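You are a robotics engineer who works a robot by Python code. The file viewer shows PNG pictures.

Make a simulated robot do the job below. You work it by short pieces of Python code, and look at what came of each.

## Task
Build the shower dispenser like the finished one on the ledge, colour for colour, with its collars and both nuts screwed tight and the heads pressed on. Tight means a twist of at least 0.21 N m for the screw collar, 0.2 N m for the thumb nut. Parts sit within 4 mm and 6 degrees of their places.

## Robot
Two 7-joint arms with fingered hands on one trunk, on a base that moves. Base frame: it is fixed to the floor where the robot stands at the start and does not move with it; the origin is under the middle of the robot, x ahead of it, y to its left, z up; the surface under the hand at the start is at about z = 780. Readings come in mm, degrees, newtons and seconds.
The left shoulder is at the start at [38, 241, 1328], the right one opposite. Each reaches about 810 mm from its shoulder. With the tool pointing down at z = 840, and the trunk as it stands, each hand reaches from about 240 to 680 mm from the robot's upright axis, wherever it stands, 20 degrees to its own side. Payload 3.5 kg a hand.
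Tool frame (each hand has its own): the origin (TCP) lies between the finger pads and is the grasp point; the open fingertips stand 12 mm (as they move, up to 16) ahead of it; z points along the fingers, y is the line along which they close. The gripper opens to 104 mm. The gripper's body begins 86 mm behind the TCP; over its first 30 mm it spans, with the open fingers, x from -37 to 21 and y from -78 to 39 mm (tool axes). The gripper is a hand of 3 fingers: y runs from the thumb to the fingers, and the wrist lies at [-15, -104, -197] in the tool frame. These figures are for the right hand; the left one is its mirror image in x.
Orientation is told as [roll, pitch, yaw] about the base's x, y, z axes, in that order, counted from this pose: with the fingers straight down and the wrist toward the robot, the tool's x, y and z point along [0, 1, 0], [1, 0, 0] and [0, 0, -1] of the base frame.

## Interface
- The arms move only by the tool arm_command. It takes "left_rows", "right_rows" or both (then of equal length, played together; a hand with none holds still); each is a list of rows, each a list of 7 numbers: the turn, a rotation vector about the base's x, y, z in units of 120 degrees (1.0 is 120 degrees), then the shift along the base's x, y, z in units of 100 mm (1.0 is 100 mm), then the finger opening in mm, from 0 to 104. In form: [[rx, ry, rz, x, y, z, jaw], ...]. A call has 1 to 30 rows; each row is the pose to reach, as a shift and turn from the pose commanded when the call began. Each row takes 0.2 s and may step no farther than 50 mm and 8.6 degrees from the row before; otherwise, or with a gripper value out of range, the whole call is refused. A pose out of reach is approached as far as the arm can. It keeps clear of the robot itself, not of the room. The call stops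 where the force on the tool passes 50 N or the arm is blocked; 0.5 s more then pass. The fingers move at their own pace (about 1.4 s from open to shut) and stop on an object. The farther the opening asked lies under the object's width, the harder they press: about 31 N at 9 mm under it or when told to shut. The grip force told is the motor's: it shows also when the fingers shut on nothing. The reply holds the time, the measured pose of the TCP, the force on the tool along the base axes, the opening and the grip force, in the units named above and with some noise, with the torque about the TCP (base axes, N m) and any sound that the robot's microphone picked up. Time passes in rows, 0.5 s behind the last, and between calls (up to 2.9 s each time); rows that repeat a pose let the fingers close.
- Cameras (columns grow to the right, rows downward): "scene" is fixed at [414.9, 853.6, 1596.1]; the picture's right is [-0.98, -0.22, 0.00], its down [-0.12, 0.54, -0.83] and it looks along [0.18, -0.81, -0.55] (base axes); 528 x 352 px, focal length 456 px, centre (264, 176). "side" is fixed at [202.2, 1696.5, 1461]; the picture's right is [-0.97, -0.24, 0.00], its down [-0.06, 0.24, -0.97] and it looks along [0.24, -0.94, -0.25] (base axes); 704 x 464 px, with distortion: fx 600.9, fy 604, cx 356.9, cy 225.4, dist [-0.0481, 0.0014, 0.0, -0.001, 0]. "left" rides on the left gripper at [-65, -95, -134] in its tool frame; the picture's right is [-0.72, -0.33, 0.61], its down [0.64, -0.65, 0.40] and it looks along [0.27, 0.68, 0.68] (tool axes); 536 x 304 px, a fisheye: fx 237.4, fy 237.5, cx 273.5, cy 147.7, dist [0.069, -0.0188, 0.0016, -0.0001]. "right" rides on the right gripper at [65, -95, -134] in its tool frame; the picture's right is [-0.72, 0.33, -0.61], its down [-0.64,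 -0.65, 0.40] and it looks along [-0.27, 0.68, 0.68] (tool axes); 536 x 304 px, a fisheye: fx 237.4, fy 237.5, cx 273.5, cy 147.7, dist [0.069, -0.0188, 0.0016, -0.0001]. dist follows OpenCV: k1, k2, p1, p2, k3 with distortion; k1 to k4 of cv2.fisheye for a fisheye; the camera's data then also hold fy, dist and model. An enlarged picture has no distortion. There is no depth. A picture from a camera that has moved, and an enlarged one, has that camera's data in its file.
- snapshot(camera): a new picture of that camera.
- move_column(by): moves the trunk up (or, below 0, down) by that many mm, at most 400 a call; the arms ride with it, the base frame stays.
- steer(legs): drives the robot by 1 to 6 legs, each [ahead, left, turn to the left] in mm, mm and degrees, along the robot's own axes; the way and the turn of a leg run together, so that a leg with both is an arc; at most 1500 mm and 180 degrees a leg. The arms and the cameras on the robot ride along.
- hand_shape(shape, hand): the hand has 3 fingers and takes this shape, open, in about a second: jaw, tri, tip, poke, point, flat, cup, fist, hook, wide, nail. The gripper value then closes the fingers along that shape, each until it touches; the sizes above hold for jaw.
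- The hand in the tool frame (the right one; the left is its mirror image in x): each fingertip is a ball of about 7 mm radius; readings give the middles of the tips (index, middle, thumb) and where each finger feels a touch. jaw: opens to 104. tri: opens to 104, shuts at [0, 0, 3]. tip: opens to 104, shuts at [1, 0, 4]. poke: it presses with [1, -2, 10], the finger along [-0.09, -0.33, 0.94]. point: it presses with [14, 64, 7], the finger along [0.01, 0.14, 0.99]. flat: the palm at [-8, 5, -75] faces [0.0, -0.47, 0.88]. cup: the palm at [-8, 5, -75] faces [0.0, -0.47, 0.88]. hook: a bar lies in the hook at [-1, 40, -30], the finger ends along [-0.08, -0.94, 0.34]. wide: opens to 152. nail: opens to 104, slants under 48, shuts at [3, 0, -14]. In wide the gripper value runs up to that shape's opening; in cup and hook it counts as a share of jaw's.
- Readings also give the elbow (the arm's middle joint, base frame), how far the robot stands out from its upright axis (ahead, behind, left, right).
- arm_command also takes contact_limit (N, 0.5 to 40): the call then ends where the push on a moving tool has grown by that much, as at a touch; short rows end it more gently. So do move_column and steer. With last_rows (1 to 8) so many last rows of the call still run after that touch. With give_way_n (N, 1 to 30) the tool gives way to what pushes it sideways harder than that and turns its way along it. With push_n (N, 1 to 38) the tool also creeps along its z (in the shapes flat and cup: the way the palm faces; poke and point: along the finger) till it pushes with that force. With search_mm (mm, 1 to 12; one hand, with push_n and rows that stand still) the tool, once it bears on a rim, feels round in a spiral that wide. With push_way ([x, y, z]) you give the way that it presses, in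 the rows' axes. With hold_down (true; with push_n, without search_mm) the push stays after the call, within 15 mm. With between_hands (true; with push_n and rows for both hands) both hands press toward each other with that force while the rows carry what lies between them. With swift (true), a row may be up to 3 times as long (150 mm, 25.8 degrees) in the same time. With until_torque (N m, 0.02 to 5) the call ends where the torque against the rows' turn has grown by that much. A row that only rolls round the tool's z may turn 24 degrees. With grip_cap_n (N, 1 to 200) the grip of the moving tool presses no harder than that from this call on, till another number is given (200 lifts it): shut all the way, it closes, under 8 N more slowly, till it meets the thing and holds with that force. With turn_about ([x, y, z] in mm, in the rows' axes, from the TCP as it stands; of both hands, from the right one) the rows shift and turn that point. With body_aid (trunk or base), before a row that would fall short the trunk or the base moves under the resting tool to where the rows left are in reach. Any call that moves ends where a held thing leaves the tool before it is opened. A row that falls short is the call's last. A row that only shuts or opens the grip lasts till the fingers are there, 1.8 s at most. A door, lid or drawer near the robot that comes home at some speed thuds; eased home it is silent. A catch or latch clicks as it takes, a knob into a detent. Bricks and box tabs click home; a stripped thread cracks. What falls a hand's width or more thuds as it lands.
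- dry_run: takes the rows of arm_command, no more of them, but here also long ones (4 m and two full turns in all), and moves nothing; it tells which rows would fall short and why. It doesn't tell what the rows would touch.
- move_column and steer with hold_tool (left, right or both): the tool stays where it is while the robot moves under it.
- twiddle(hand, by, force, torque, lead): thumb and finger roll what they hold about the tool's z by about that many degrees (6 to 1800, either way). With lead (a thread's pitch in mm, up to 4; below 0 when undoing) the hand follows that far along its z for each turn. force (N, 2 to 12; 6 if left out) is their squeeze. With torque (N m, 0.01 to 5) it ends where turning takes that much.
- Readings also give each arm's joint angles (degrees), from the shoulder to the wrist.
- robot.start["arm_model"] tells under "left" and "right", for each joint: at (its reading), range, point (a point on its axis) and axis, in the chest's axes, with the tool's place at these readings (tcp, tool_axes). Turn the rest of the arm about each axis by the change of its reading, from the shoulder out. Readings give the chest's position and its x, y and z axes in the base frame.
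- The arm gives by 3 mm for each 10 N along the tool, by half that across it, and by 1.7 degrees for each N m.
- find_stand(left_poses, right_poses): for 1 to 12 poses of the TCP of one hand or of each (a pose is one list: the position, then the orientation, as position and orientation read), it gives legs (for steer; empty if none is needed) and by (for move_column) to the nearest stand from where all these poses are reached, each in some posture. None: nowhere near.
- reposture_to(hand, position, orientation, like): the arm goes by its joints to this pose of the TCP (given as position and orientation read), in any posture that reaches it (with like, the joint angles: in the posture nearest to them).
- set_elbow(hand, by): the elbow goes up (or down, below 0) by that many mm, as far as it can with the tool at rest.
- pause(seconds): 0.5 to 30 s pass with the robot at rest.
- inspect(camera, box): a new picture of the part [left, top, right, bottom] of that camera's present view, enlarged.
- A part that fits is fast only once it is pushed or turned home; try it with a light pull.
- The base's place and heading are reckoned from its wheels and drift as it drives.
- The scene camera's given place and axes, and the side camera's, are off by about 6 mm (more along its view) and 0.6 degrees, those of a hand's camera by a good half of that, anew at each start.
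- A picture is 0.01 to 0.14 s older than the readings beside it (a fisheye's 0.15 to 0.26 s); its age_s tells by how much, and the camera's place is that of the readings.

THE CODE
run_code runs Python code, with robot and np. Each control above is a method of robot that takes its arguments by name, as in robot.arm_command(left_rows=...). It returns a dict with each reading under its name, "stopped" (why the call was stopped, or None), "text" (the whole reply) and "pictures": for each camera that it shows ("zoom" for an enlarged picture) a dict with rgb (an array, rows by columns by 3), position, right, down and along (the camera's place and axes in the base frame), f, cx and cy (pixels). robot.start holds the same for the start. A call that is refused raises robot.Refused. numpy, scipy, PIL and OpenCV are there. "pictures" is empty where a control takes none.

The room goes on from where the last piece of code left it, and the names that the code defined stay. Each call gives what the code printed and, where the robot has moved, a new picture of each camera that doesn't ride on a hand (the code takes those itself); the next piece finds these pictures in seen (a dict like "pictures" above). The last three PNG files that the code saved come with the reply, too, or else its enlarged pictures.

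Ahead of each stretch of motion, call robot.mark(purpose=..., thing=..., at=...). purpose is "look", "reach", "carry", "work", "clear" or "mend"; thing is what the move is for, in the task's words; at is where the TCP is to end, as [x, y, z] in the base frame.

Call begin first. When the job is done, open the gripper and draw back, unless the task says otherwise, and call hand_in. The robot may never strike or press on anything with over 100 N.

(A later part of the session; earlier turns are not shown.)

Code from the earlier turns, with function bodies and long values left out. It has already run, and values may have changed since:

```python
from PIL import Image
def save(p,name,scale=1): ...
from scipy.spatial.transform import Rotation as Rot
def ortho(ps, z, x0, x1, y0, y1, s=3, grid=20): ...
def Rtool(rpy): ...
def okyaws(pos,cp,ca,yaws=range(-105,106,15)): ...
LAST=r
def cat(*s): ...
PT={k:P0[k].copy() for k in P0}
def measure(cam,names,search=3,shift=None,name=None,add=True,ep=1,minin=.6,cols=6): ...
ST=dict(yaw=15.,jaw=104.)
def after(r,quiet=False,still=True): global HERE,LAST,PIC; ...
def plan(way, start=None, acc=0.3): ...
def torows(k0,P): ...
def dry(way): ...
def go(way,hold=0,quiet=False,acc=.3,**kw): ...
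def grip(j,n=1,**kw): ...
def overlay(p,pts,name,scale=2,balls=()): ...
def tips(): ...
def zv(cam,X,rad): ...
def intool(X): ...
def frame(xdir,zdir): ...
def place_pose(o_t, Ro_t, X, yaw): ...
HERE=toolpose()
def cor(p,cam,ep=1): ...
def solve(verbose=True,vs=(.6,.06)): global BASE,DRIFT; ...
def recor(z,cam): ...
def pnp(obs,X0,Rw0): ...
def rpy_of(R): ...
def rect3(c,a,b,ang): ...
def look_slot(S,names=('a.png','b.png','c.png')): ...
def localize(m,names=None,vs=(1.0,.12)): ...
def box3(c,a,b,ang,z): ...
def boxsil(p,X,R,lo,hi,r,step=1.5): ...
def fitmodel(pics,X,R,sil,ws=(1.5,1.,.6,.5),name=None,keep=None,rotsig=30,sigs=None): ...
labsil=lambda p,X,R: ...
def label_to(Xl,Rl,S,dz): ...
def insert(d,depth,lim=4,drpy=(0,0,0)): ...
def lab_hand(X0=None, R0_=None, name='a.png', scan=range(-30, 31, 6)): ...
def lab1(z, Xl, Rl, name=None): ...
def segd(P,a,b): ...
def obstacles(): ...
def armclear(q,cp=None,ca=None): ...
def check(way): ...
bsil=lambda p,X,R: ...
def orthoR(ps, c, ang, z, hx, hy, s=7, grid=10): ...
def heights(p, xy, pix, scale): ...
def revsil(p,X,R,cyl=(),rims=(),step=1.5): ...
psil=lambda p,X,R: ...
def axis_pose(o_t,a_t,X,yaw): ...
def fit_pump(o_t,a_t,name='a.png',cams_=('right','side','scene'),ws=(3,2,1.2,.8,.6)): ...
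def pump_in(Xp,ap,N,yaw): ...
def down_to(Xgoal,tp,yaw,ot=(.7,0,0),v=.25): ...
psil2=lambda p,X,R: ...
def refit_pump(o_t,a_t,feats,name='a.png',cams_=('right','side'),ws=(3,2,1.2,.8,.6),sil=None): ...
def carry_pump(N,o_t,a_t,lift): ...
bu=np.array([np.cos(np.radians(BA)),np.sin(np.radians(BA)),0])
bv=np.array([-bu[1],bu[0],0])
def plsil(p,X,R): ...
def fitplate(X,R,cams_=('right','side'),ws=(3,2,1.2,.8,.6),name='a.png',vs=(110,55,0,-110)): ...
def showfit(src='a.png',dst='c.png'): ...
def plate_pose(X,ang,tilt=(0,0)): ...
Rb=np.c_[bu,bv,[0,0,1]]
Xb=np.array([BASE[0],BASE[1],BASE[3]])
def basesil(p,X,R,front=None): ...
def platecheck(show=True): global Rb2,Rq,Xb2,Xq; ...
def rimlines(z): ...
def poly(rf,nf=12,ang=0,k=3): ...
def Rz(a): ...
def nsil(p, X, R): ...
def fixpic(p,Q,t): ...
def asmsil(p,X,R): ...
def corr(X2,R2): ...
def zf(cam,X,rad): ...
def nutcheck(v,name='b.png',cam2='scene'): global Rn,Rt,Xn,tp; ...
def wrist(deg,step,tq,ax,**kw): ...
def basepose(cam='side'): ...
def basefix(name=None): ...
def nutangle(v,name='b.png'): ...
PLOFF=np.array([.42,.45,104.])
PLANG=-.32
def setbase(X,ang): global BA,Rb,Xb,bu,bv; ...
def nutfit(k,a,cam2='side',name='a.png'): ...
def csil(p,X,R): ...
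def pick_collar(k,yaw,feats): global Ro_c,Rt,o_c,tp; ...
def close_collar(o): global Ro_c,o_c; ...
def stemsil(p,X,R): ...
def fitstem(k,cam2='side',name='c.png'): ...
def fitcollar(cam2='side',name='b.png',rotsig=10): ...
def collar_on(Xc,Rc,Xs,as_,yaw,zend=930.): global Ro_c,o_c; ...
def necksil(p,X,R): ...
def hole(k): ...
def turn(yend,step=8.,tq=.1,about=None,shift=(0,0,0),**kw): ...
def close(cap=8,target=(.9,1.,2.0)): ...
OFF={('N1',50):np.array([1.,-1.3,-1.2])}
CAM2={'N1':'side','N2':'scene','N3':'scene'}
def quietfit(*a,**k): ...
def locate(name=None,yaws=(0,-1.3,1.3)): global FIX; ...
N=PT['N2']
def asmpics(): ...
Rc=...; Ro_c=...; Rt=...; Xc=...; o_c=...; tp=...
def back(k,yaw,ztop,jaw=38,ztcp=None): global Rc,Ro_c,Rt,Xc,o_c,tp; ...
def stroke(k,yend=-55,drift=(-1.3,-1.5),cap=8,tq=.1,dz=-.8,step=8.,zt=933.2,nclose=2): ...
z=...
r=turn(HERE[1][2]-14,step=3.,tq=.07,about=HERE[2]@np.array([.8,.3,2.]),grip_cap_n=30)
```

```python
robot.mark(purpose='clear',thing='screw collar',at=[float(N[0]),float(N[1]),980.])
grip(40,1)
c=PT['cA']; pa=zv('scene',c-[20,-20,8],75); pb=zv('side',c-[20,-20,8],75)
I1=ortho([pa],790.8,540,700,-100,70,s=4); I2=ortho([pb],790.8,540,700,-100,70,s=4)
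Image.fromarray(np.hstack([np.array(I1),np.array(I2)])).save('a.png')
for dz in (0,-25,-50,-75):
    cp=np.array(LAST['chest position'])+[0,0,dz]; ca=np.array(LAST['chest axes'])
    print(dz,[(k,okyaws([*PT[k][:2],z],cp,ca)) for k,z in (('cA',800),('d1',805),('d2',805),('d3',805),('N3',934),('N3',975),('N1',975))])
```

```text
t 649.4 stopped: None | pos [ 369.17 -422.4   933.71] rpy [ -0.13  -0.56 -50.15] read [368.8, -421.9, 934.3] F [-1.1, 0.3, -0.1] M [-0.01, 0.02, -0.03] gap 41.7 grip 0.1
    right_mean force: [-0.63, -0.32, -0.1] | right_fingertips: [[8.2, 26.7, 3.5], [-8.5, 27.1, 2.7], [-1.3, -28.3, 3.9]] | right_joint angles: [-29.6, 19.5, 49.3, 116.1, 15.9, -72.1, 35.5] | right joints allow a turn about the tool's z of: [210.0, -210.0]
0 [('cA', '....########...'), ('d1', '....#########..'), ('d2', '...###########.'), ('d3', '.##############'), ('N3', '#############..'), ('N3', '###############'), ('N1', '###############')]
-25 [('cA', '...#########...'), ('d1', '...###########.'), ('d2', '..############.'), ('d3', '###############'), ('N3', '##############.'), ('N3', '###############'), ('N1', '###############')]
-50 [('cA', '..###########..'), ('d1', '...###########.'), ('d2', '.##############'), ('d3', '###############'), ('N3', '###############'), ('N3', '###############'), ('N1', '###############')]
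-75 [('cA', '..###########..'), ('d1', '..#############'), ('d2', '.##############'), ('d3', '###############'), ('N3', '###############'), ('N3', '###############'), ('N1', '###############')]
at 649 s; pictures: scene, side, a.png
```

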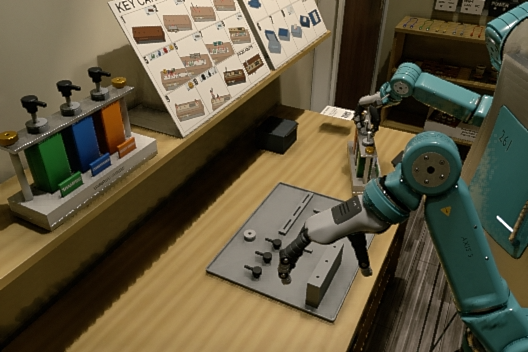

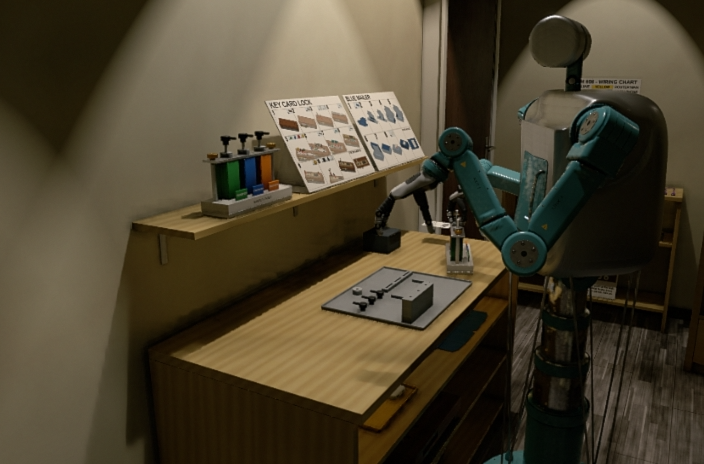

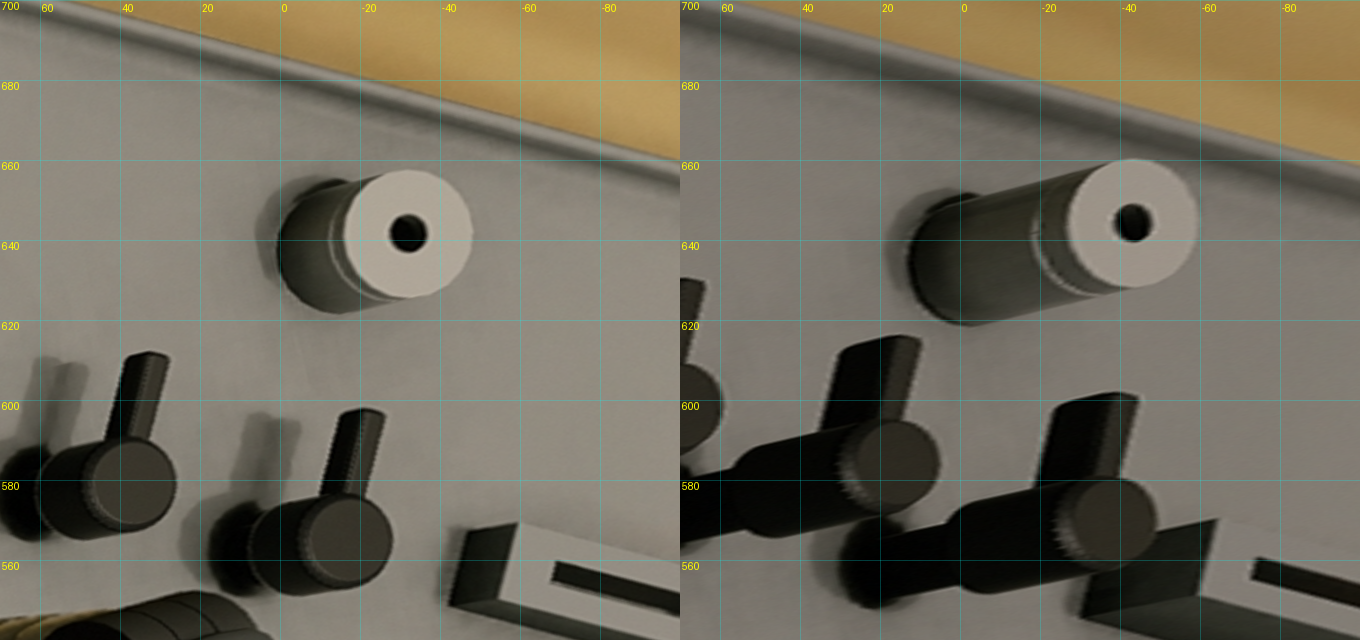

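```python
way=[dict(d=[0,0,46],rpy=[0,0,-42],v=.5,r=10),dict(p=[470,-280,975],yaw=0,r=70),dict(p=[c[0]-15,c[1]-25,880],yaw=38,r=40),dict(p=[c[0],c[1],828],yaw=38,v=.6)]
if check(way+[dict(p=[c[0],c[1],798])]):
    robot.mark(purpose='reach',thing='screw collar',at=[float(c[0]),float(c[1]),800.5])
    go(way,hold=2)
    FIX={}
    m=measure('right',['cA','d1','d2','d3'],search=3,name='b.png'); tp,Rt=localize(m,['cA']); save(PIC,'a.png',2)
    HEADPICS2=[zv('right',PT[k]+[5,0,-8],32) for k in ('d1','d2','d3')]
```

```text
19 rows; arm clearance 113, lowest elbow 1093; every row is in reach
t 653.6 stopped: None | pos [637.56 -22.95 827.08] rpy [-0.09 -0.2  37.88] read [639.3, -22.9, 828.3] F [-0.5, -0.7, 0.3] M [-0.01, 0.02, -0.02] gap 41.9 grip 0.0
    right_mean force: [0.09, 0.21, -0.09] | right_fingertips: [[8.2, 26.7, 3.5], [-8.5, 27.1, 2.7], [-0.3, -28.3, 3.6]] | right_joint angles: [30.9, 22.5, -19.6, 57.0, 45.2, -46.1, -27.6] | right joints allow a turn about the tool's z of: [100.0, -30.0]
right cA 0.66 g-0.18 a0.0 [-1.86  1.42  0.  ]
right d1 0.67 g-0.33 a0.0 [-2.7  -0.76  0.  ]
right d2 0.81 g-0.21 a-0.0 [-2.66 -0.29  0.  ]
right d3 0.86 g-0.22 a0.0 [-2.15  0.23  0.  ]
true TCP minus told [ 1.19 -1.43  0.87] turn [-0.04 -0.03 -0.03] res 0.015253866413400985
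at 654 s; pictures: scene, side, b.png, a.png
```

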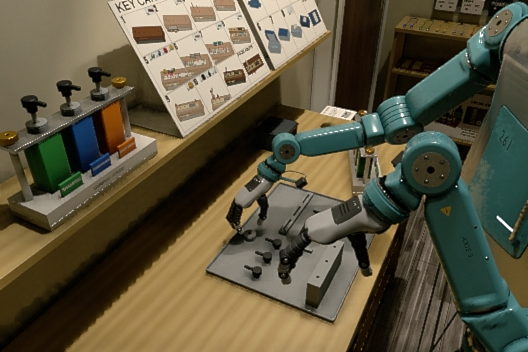

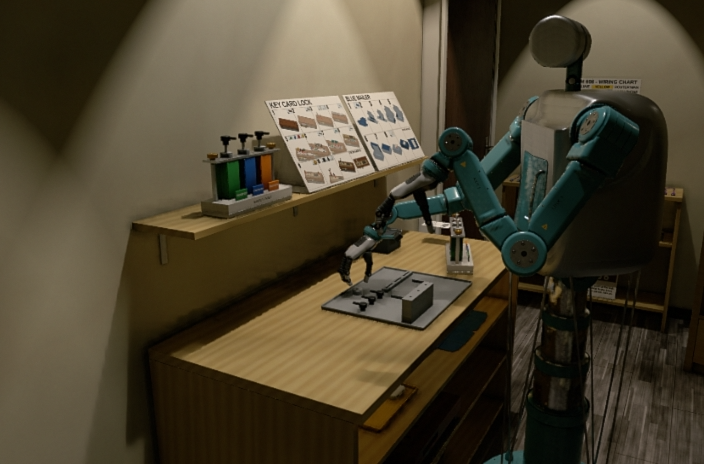

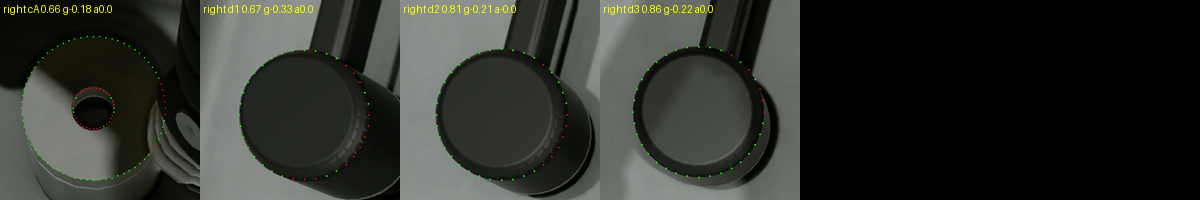

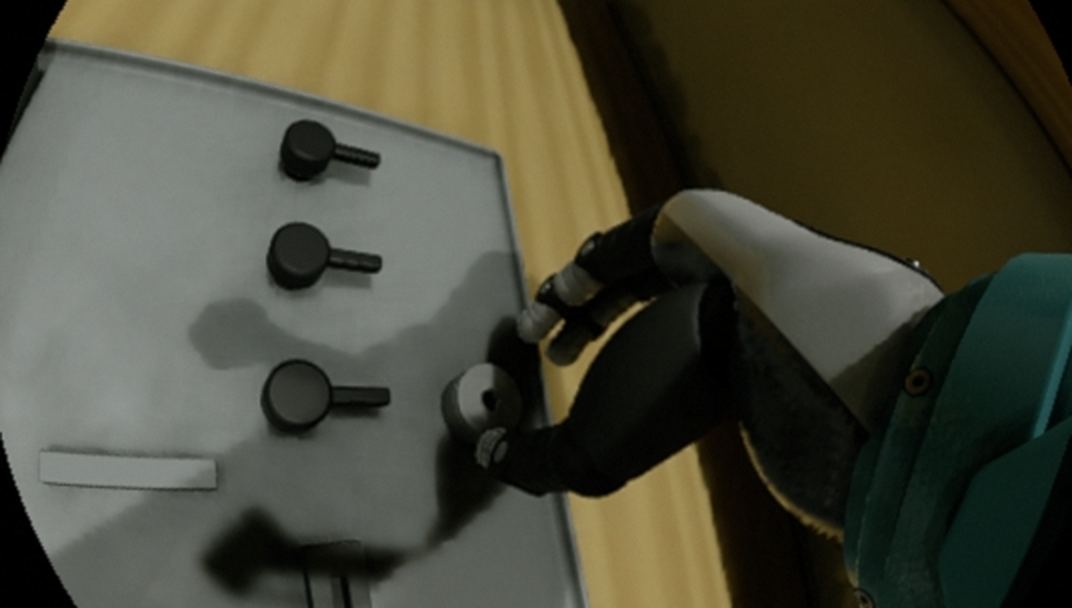

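```python
tp=HERE[0]+[1.6,-1.0,.5]
o=pick_collar('cA',38,None); print(LAST['right_force'],LAST.get('right_touch'))
```

```text
inliers [(115, 124)]
collar in tool [-0.05  0.54  3.07] [-0.3   0.65 -1.68]
[0.2, 1.0, 0.4] None
at 655 s; pictures: scene, side, a.png
```

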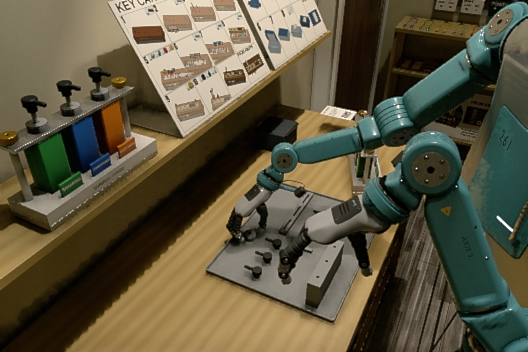

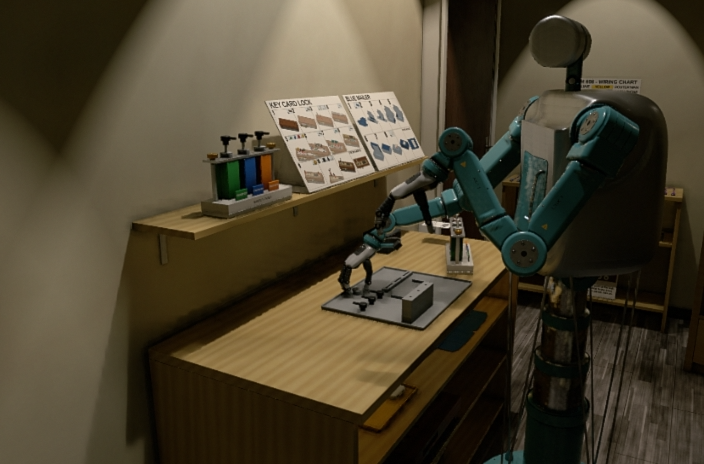

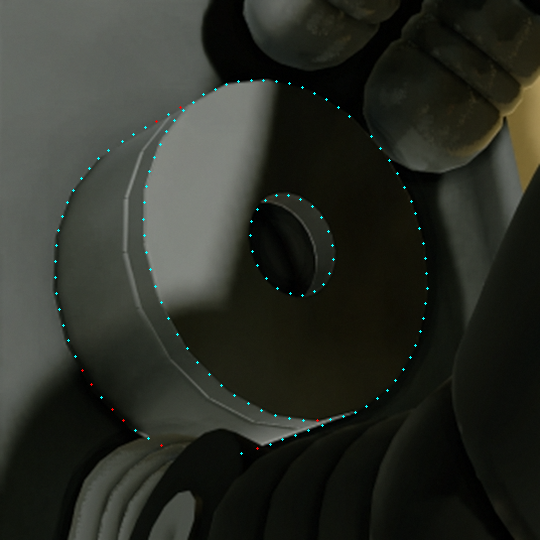

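```python
close_collar(o-[0,0,.9])
N=PT['N3']; robot.mark(purpose='carry',thing='screw collar',at=[float(N[0]),float(N[1]),936.])
p=np.array([N[0],N[1],981.])-Rtool([0,0,55])@o_c
way=[dict(d=[-3,-3,45],v=.4,r=15),dict(p=[520,-250,980],yaw=42,r=70),dict(p=[p[0]+22,p[1]+12,995],yaw=55,v=.8,r=18),dict(p=p,v=.3)]
if check(way): go(way,hold=2,acc=.25)
tp,Rt=locate(); Xs,as_=fitstem('N3','scene'); Xc,Rc=fitcollar('scene'); print((hole('N3')-Xb)@Rb)
```

```text
t 656.9 stopped: None | pos [638.54 -22.67 800.21] rpy [ 0.14  0.4  37.77] read [640.7, -21.1, 799.6] F [0.4, 0.1, 1.2] M [0.01, -0.02, 0.01] gap 25.7 grip 7.6
    right_mean force: [0.28, 0.13, 0.14] | right_fingertips: [[9.0, 19.0, 4.4], [-8.3, 18.7, 4.9], [-0.2, -20.7, 3.5]] | right_touch: [[7.1, 14.4, 3.6], [-7.1, 13.7, 4.0], [1.3, -15.6, 2.1]] | right_joint angles: [33.3, 19.8, -20.0, 47.3, 48.0, -41.5, -33.7] | right joints allow a turn about the tool's z of: [90.0, -20.0]
inliers [(99, 113)]
collar in tool [ 0.25 -0.37 -0.07] axis [0.01 0.02 1.  ]
19 rows; arm clearance 109, lowest elbow 1097; every row is in reach
t 661.3 stopped: None | pos [ 379.6  -486.74  980.06] rpy [ 0.11 -0.27 54.95] read [380.4, -487.0, 979.4] F [-1.0, -0.1, 0.3] M [0.0, 0.0, 0.02] gap 24.4 grip 8.3
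    right_mean force: [-0.26, 0.05, 0.0] | right_fingertips: [[9.0, 19.0, 4.4], [-8.3, 18.7, 4.9], [0.2, -21.9, 2.5]] | right_touch: [[6.9, 13.4, 3.6], [-7.1, 13.3, 3.9], [-0.3, -16.7, 2.9]] | right_joint angles: [-30.1, 58.8, 51.7, 55.2, 98.0, -90.6, -96.4] | right joints allow a turn about the tool's z of: [290.0, -80.0]
locate [705 769] true TCP minus told [-3.37  0.75  1.55] turn [ 0.43 -0.56 -0.21]
inliers [(65, 80), (62, 70)]
flange [ -0.78 -67.03 112.02] stem top [ -0.64 -67.68 144.01]
inliers [(97, 108), (41, 54)]
collar top [ -3.   -67.66 168.34] z 981.63 axis [-0.01  0.01  1.  ] in tool [ 0.39 -1.64 -0.05]
[  0.04 -67.55 104.  ]
at 661 s; pictures: scene, side, a.png, c.png, b.png
```

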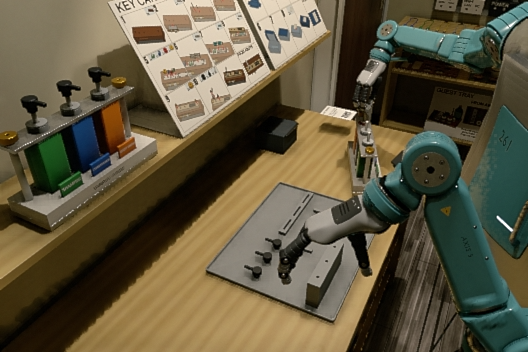

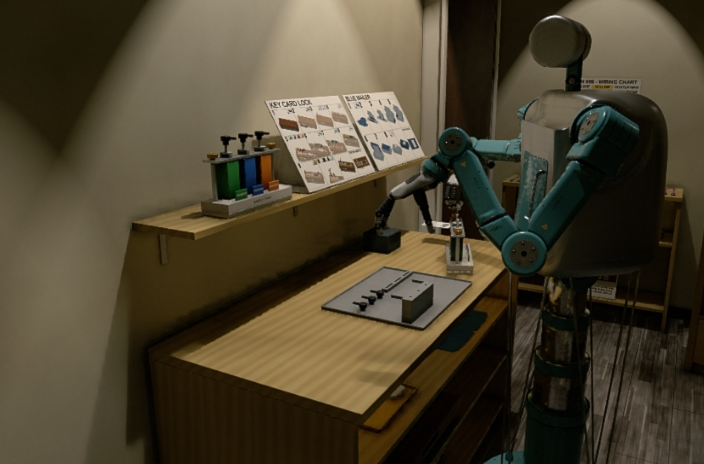

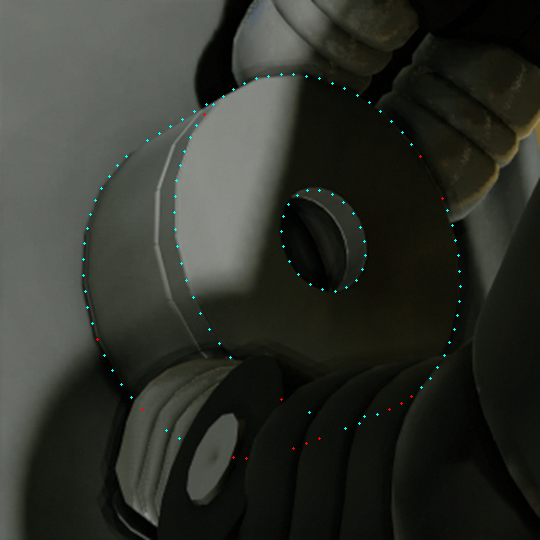

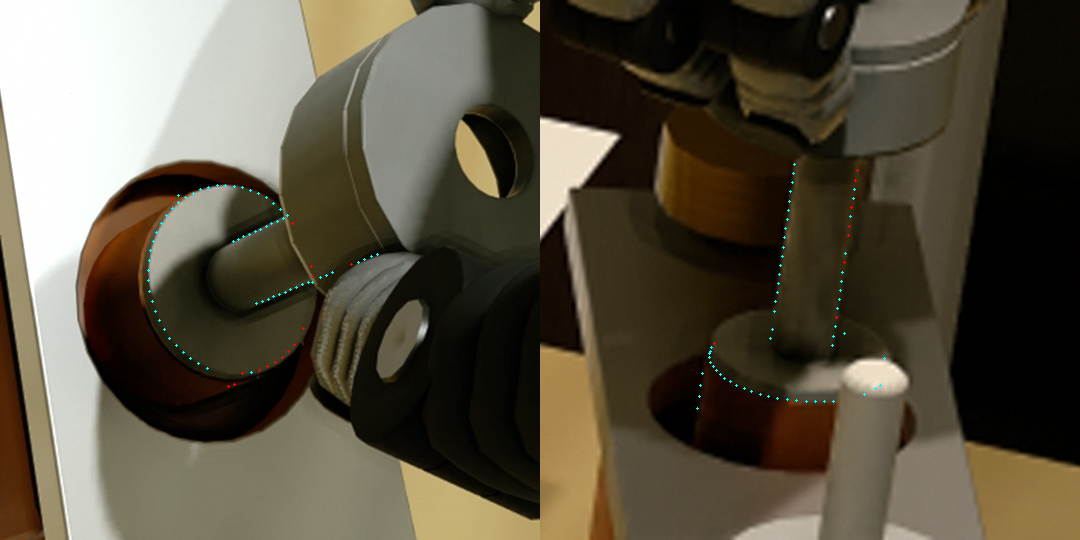

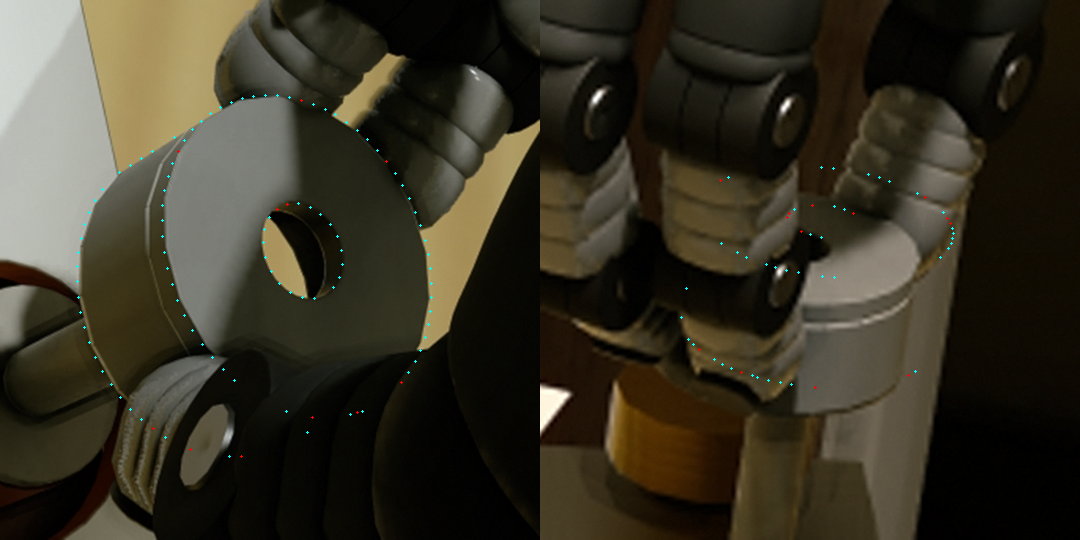

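```python
X1=Xc+np.array([2.8,1.0,-3.2]); pn=[zf('right',X1-[0,0,6],26),zv('scene',X1-[0,0,6],30),zv('side',X1-[0,0,6],30)]
Xc,Rc=fitmodel(pn,X1,np.eye(3),csil,ws=(2,1.2,.8,.6,.5),rotsig=5,name='a.png'); showfit(); print('collar top',(Xc-Xb)@Rb,Xc[2],Rc[:,2]@Rb,'in tool',(Xc-tp)@Rt)
X=Xb+Rb@np.array([-.8,-67.3,113.3]); pn=[zf('right',X+[0,0,10],30),zv('scene',X+[0,0,12],30)]
Xs,Rs=fitmodel(pn,X,np.eye(3),stemsil,ws=(.8,.6,.5),rotsig=1,name='b.png'); print('flange',(Xs-Xb)@Rb,'stem top',(Xs+32*Rs[:,2]-Xb)@Rb)
```

```text
inliers [(64, 75), (63, 85), (78, 85)]
collar top [  0.84 -66.54 164.53] 977.8243505345918 [0.02 0.02 1.  ] in tool [-1.68  1.72  3.82]
inliers [(48, 59), (80, 86)]
flange [ -0.9  -67.37 113.82] stem top [ -0.68 -67.07 145.82]
at 661 s; pictures: a.png, c.png, b.png
```

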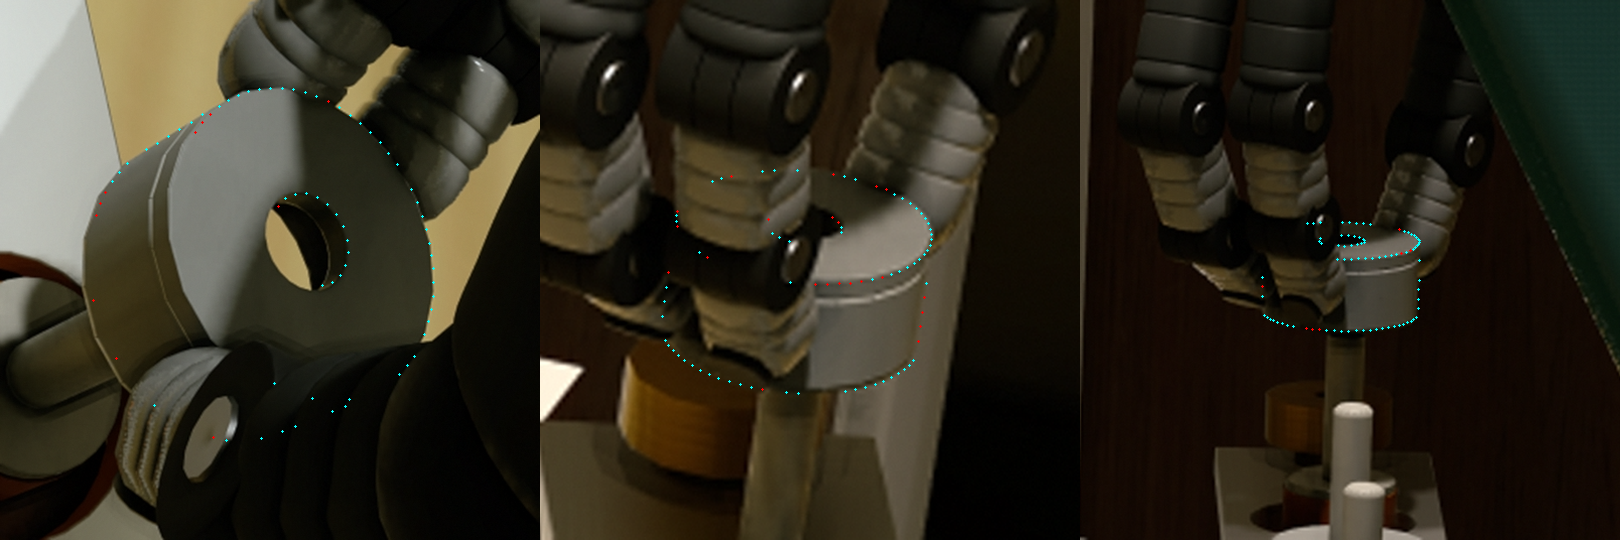

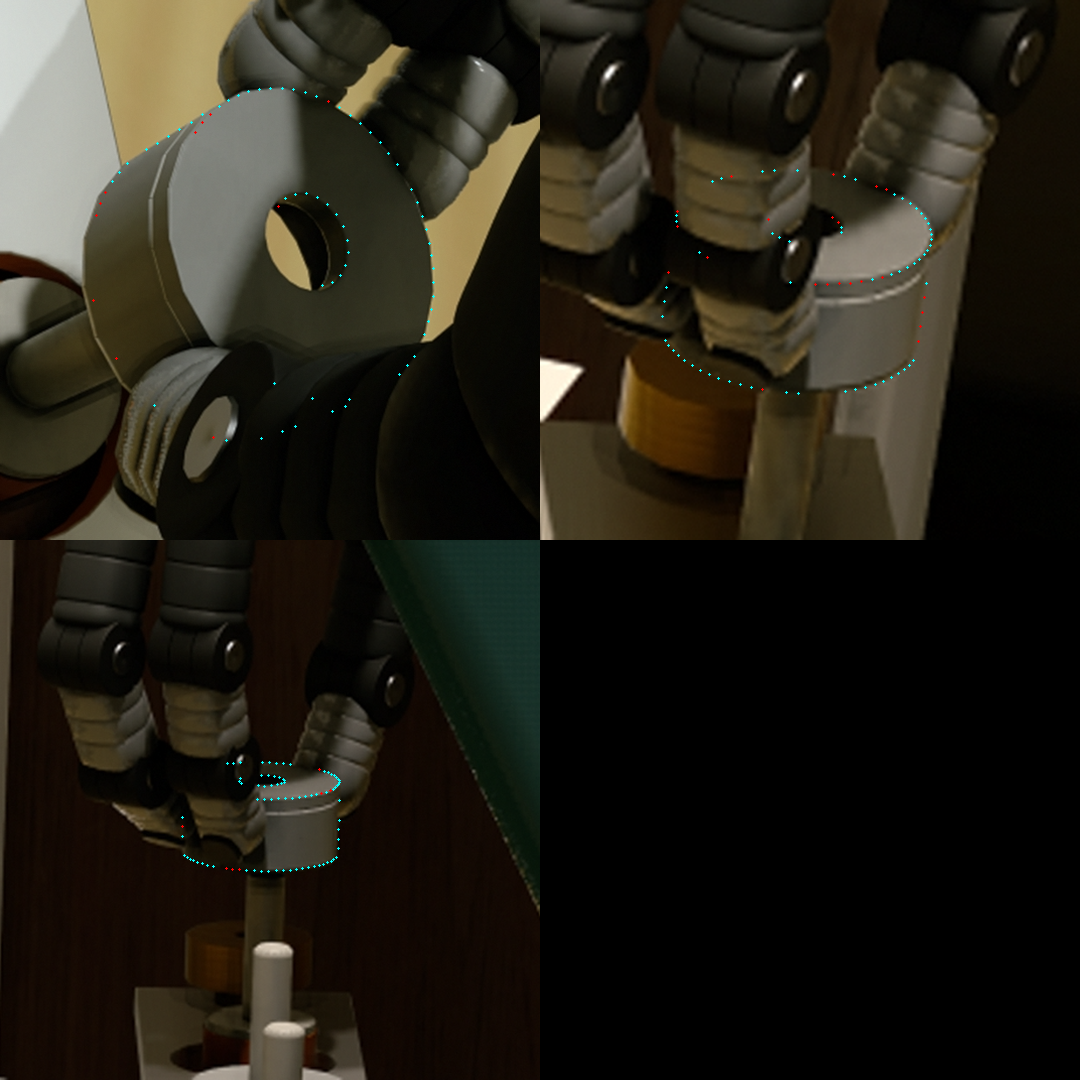

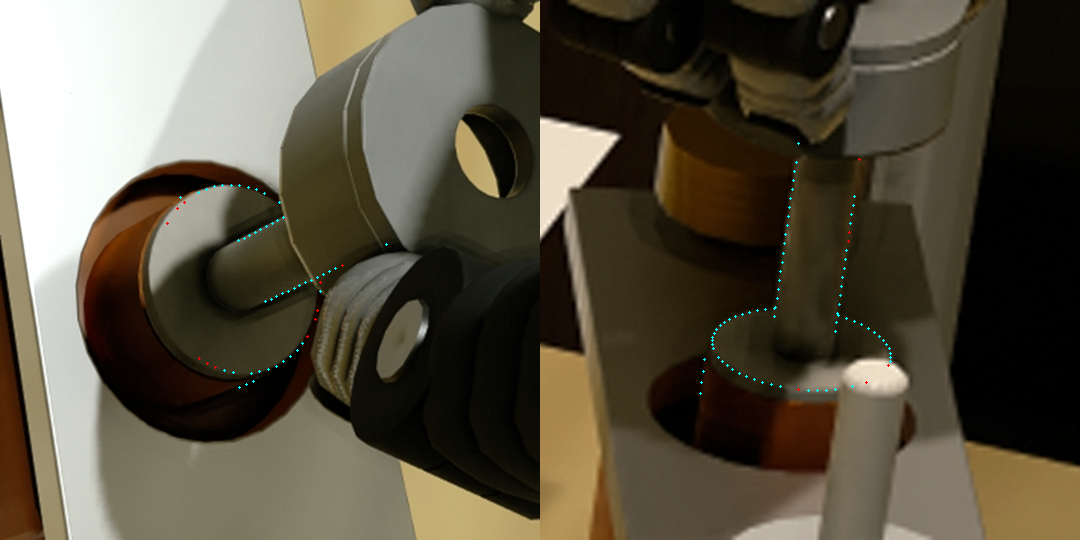

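```python
def fitcollar3(name='a.png',cams_=('scene','side')):
    X1=tp+Rt@o_c; w=X1-np.asarray(zf('right',X1,26)['position']); w/=np.linalg.norm(w); best=None
    pn=[zf('right',X1-[0,0,6],26)]+[zv(c,X1-[0,0,6],30) for c in cams_]
    for s in (0,-2.5,2.5,5):
        X,R,v=quietfit(pn,X1+s*w,np.eye(3),csil,ws=(2,1.2,.8,.6,.5),rotsig=3)
        if best is None or v[:,0].sum()>best[2][:,0].sum(): best=(X,R,v)
    X,R,v=quietfit(pn,best[0],best[1],csil,ws=(.8,.5),rotsig=3,name=name)
    print(v.tolist(),'collar top',(X-Xb)@Rb,'z %.2f'%X[2],'axis',R[:,2]@Rb,'bottom',(X-15.3*R[:,2]-Xb)@Rb,'in tool',(X-tp)@Rt); return X,R
go([dict(p=HERE[0]-1.5*bu-.5*bv+[0,0,-12],rpy=HERE[1]+[.4,-.5,0],v=.15)],quiet=True,hold=1)
tp,Rt=locate(); o_c=np.array([0,.5,2.]); Xc,Rc=fitcollar3()
```

```text
locate [673 739] true TCP minus told [-1.58  0.04  3.69] turn [-0.23 -0.68 -0.09]
[[73, 92], [63, 87], [52, 67]] collar top [ -1.93 -66.79 153.46] z 966.75 axis [-0.07  0.03  1.  ] bottom [ -0.84 -67.28 138.21] in tool [-0.81  1.    4.34]
at 662 s; pictures: scene, side, a.png
```

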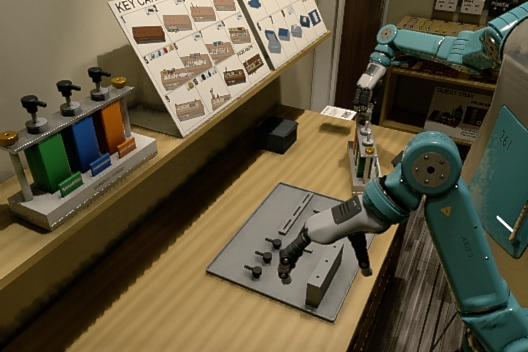

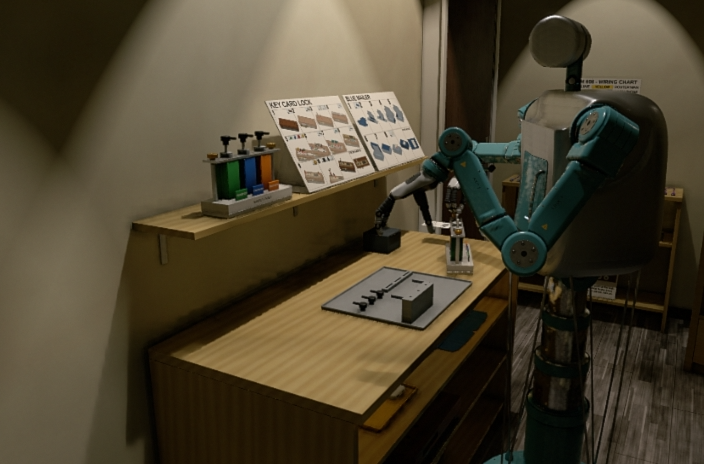

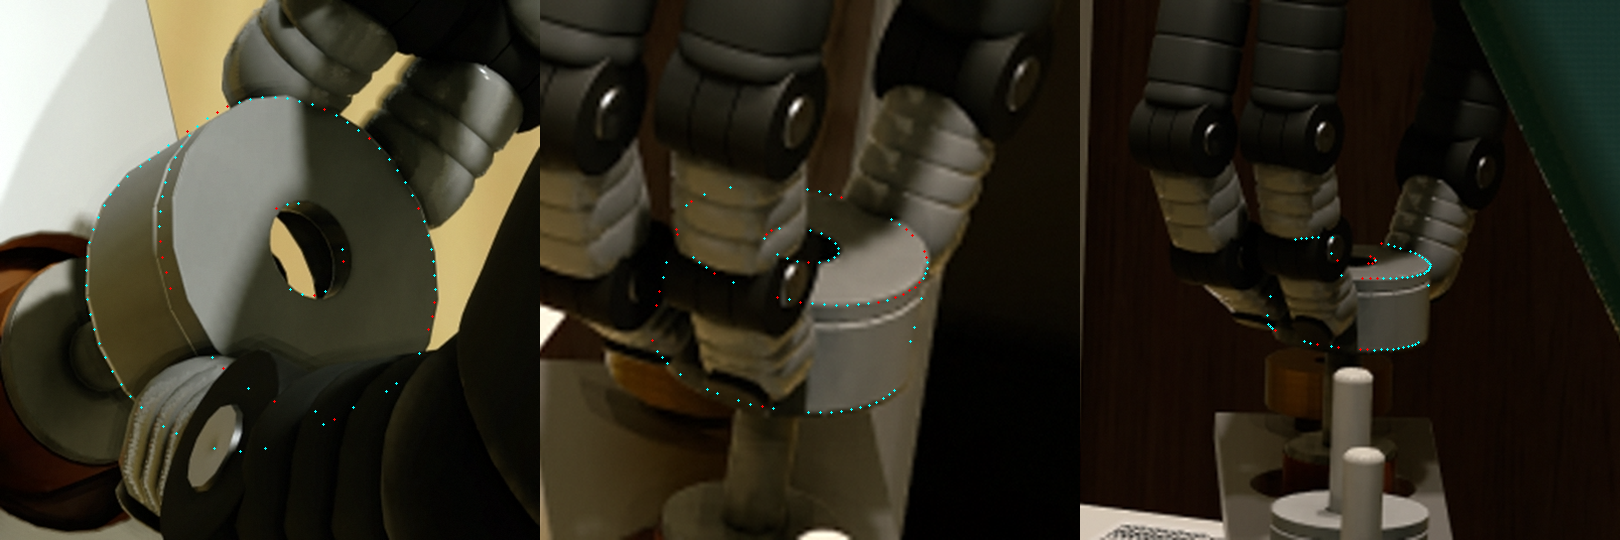

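```python
X,R=basefix('b.png')
for v in (119,0,-68,-119): print(v,(X+R@[0,v,104]-Xb)@Rb-[0,v,104])
tp,Rt=locate('a.png'); showfit()
```

```text
inliers [(253, 269), (272, 286)]
base moved [ 0.57 -2.73 -0.52] [ 0.28 -0.42  0.15]
119 [-0.56 -3.13 -0.06]
0 [-0.24 -3.13 -0.52]
-68 [-0.06 -3.13 -0.78]
-119 [ 0.08 -3.13 -0.98]
locate [676 737] true TCP minus told [-1.59  0.06  3.71] turn [-0.25 -0.68 -0.09]
at 662 s; pictures: b.png
```

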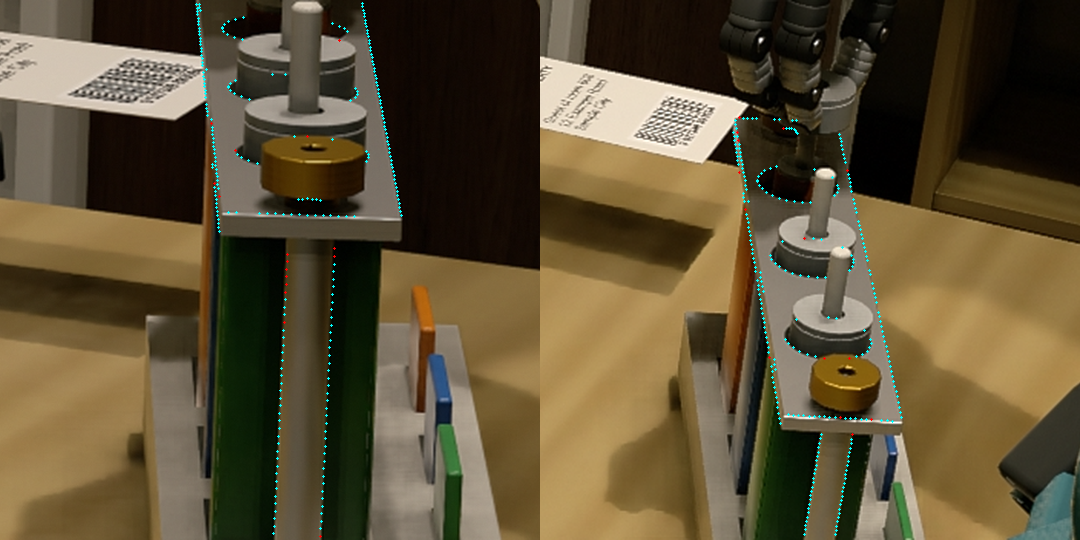

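```python
def locp(name=None):
    global FIX
    v0=(HERE[0]-Xb)@bv; ps=[zv('right',Xb+Rb@np.array([0,v,104.]),42) for v in (v0,v0+55,v0-55,v0+110) if abs(v)<150]; ps=[p for p in ps if p is not None]
    XP=Xb+Rb@PLOFF; RP=Rb@Rz(PLANG); best=None
    for dy in (0,-1.3,1.3):
        Q=Rz(dy); X2,R2,v=quietfit(ps,HERE[0]+Q@(XP-HERE[0]),Q@RP,plsil,ws=(3.5,2.5,1.5,1.,.6,.5),rotsig=.1)
        if best is None or v[:,0].sum()>best[2][:,0].sum(): best=(X2,R2,v)
    X2,R2,v=quietfit(ps,best[0],best[1],plsil,ws=(.8,.5),rotsig=.1,name=name)
    Q=RP@R2.T; t=XP-Q@X2; FIX={'right':(Q,t)}; tp=Q@HERE[0]+t
    print('locp',v.sum(0),'true TCP minus told',tp-HERE[0],'turn',Rot.from_matrix(Q).as_rotvec(degrees=True)); return tp,Q@HERE[2]
tp,Rt=locp('b.png'); showfit('b.png','c.png')
X1=tp+Rt@np.array([.3,-.3,.5]); Xh,Rh,v=quietfit([zf('right',X1-[0,0,6],26)],X1,np.eye(3),csil,ws=(2,1.2,.8,.6,.5),rotsig=3); print('hand only',v,(Xh-Xb)@Rb,Rh[:,2]@Rb,(Xh-tp)@Rt)
X1=Xb+Rb@np.array([-1,-67,152.3]); Xf,Rf,v=quietfit([zv(c,X1-[0,0,6],30) for c in ('scene','side')],X1,np.eye(3),csil,ws=(2,1.2,.8,.6,.5),rotsig=2,name='a.png'); print('fixed only',v,(Xf-Xb)@Rb,Rf[:,2]@Rb)
```

```text
locp [297 313] true TCP minus told [-1.72  0.72  2.87] turn [-0.54 -1.21 -0.32]
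hand only [[ 99 108]] [ -3.24 -66.88 155.33] [-0.01  0.03  1.  ] [-0.39 -0.39  1.64]
fixed only [[77 89]
 [74 80]] [ -2.14 -68.73 152.29] [-0.01  0.02  1.  ]
at 662 s; pictures: c.png, a.png
```

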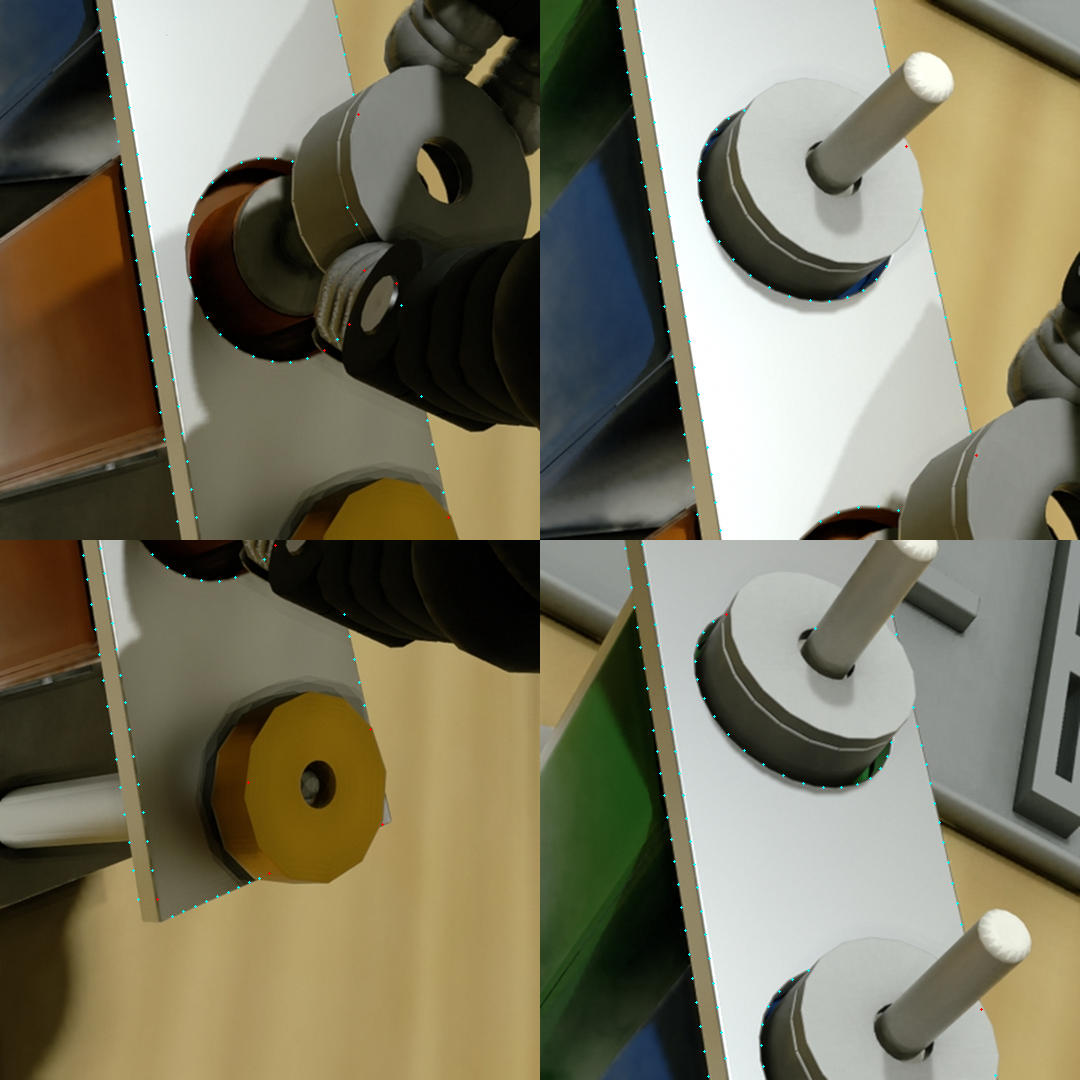

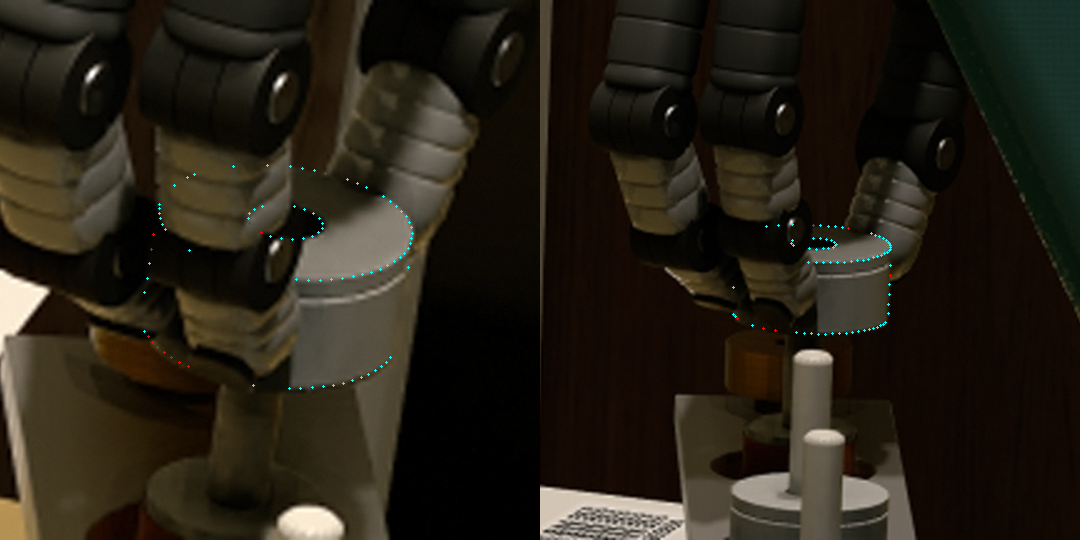

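```python
p=HERE[0]+.9*bu-.5*bv
go([dict(p=p+[0,0,-3],rpy=HERE[1]+[1.,.3,0],v=.05),dict(p=p-.5*bu+[0,0,-34],v=.09)],contact_limit=2.5)
def cfit(z,name='a.png',u=-.8):
    global tp,Rt
    tp,Rt=locp(); X1=tp+Rt@np.array([.3,-.3,1.]); Xh,Rh,v=quietfit([zf('right',X1-[0,0,6],26)],X1,np.eye(3),csil,ws=(2,1.2,.8,.6,.5),rotsig=3)
    X1=Xh.copy(); Xf,Rf,v2=quietfit([zv(c,X1-[0,0,6],30) for c in ('scene','side')],X1,np.eye(3),csil,ws=(3,2,1.2,.8,.6,.5),rotsig=2,name=name)
    print('hand',v.tolist(),(Xh-Xb)@Rb,Rh[:,2]@Rb,'in tool',(Xh-tp)@Rt,'| fixed',v2.tolist(),(Xf-Xb)@Rb,Rf[:,2]@Rb); return Xh,Rh,Xf,Rf
Xh,Rh,Xf,Rf=cfit(0)
```

```text
t 664.9 stopped: stopped in row 11 (right hand): the force on the tool changed by as much as was asked; the commanded pose now lies on the row's line, as far along as the tool got | pos [ 377.88 -486.25  941.18] rpy [ 1.5  -0.29 54.93] read [378.4, -485.3, 941.0] F [0.8, 0.1, 2.1] M [-0.02, 0.01, -0.01] gap 24.4 grip 8.0
    right_fingertips: [[9.5, 19.8, 4.8], [-8.3, 18.7, 4.9], [-1.1, -20.7, 2.9]] | right_touch: [[6.4, 14.5, 4.6], [-7.5, 13.7, 4.4], [0.9, -16.3, 3.1]] | right_joint angles: [-22.3, 59.0, 42.8, 46.2, 96.9, -89.0, -102.0] | right joints allow a turn about the tool's z of: [260.0, -20.0] | stopped in row 11 (right hand): the force on the tool changed by as much as was asked; the commanded pose now lies on the row's line, as far along as the tool got
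locp [255 285] true TCP minus told [-1.9   0.97  0.73] turn [ 0.01 -0.06 -0.3 ]
hand [[87, 98]] [ -2.05 -66.17 127.14] [-0.01  0.05  1.  ] in tool [ 0.03 -0.33  1.48] | fixed [[55, 71], [49, 58]] [ -1.27 -67.3  126.41] [-0.02  0.05  1.  ]
at 665 s; pictures: scene, side, a.png
```

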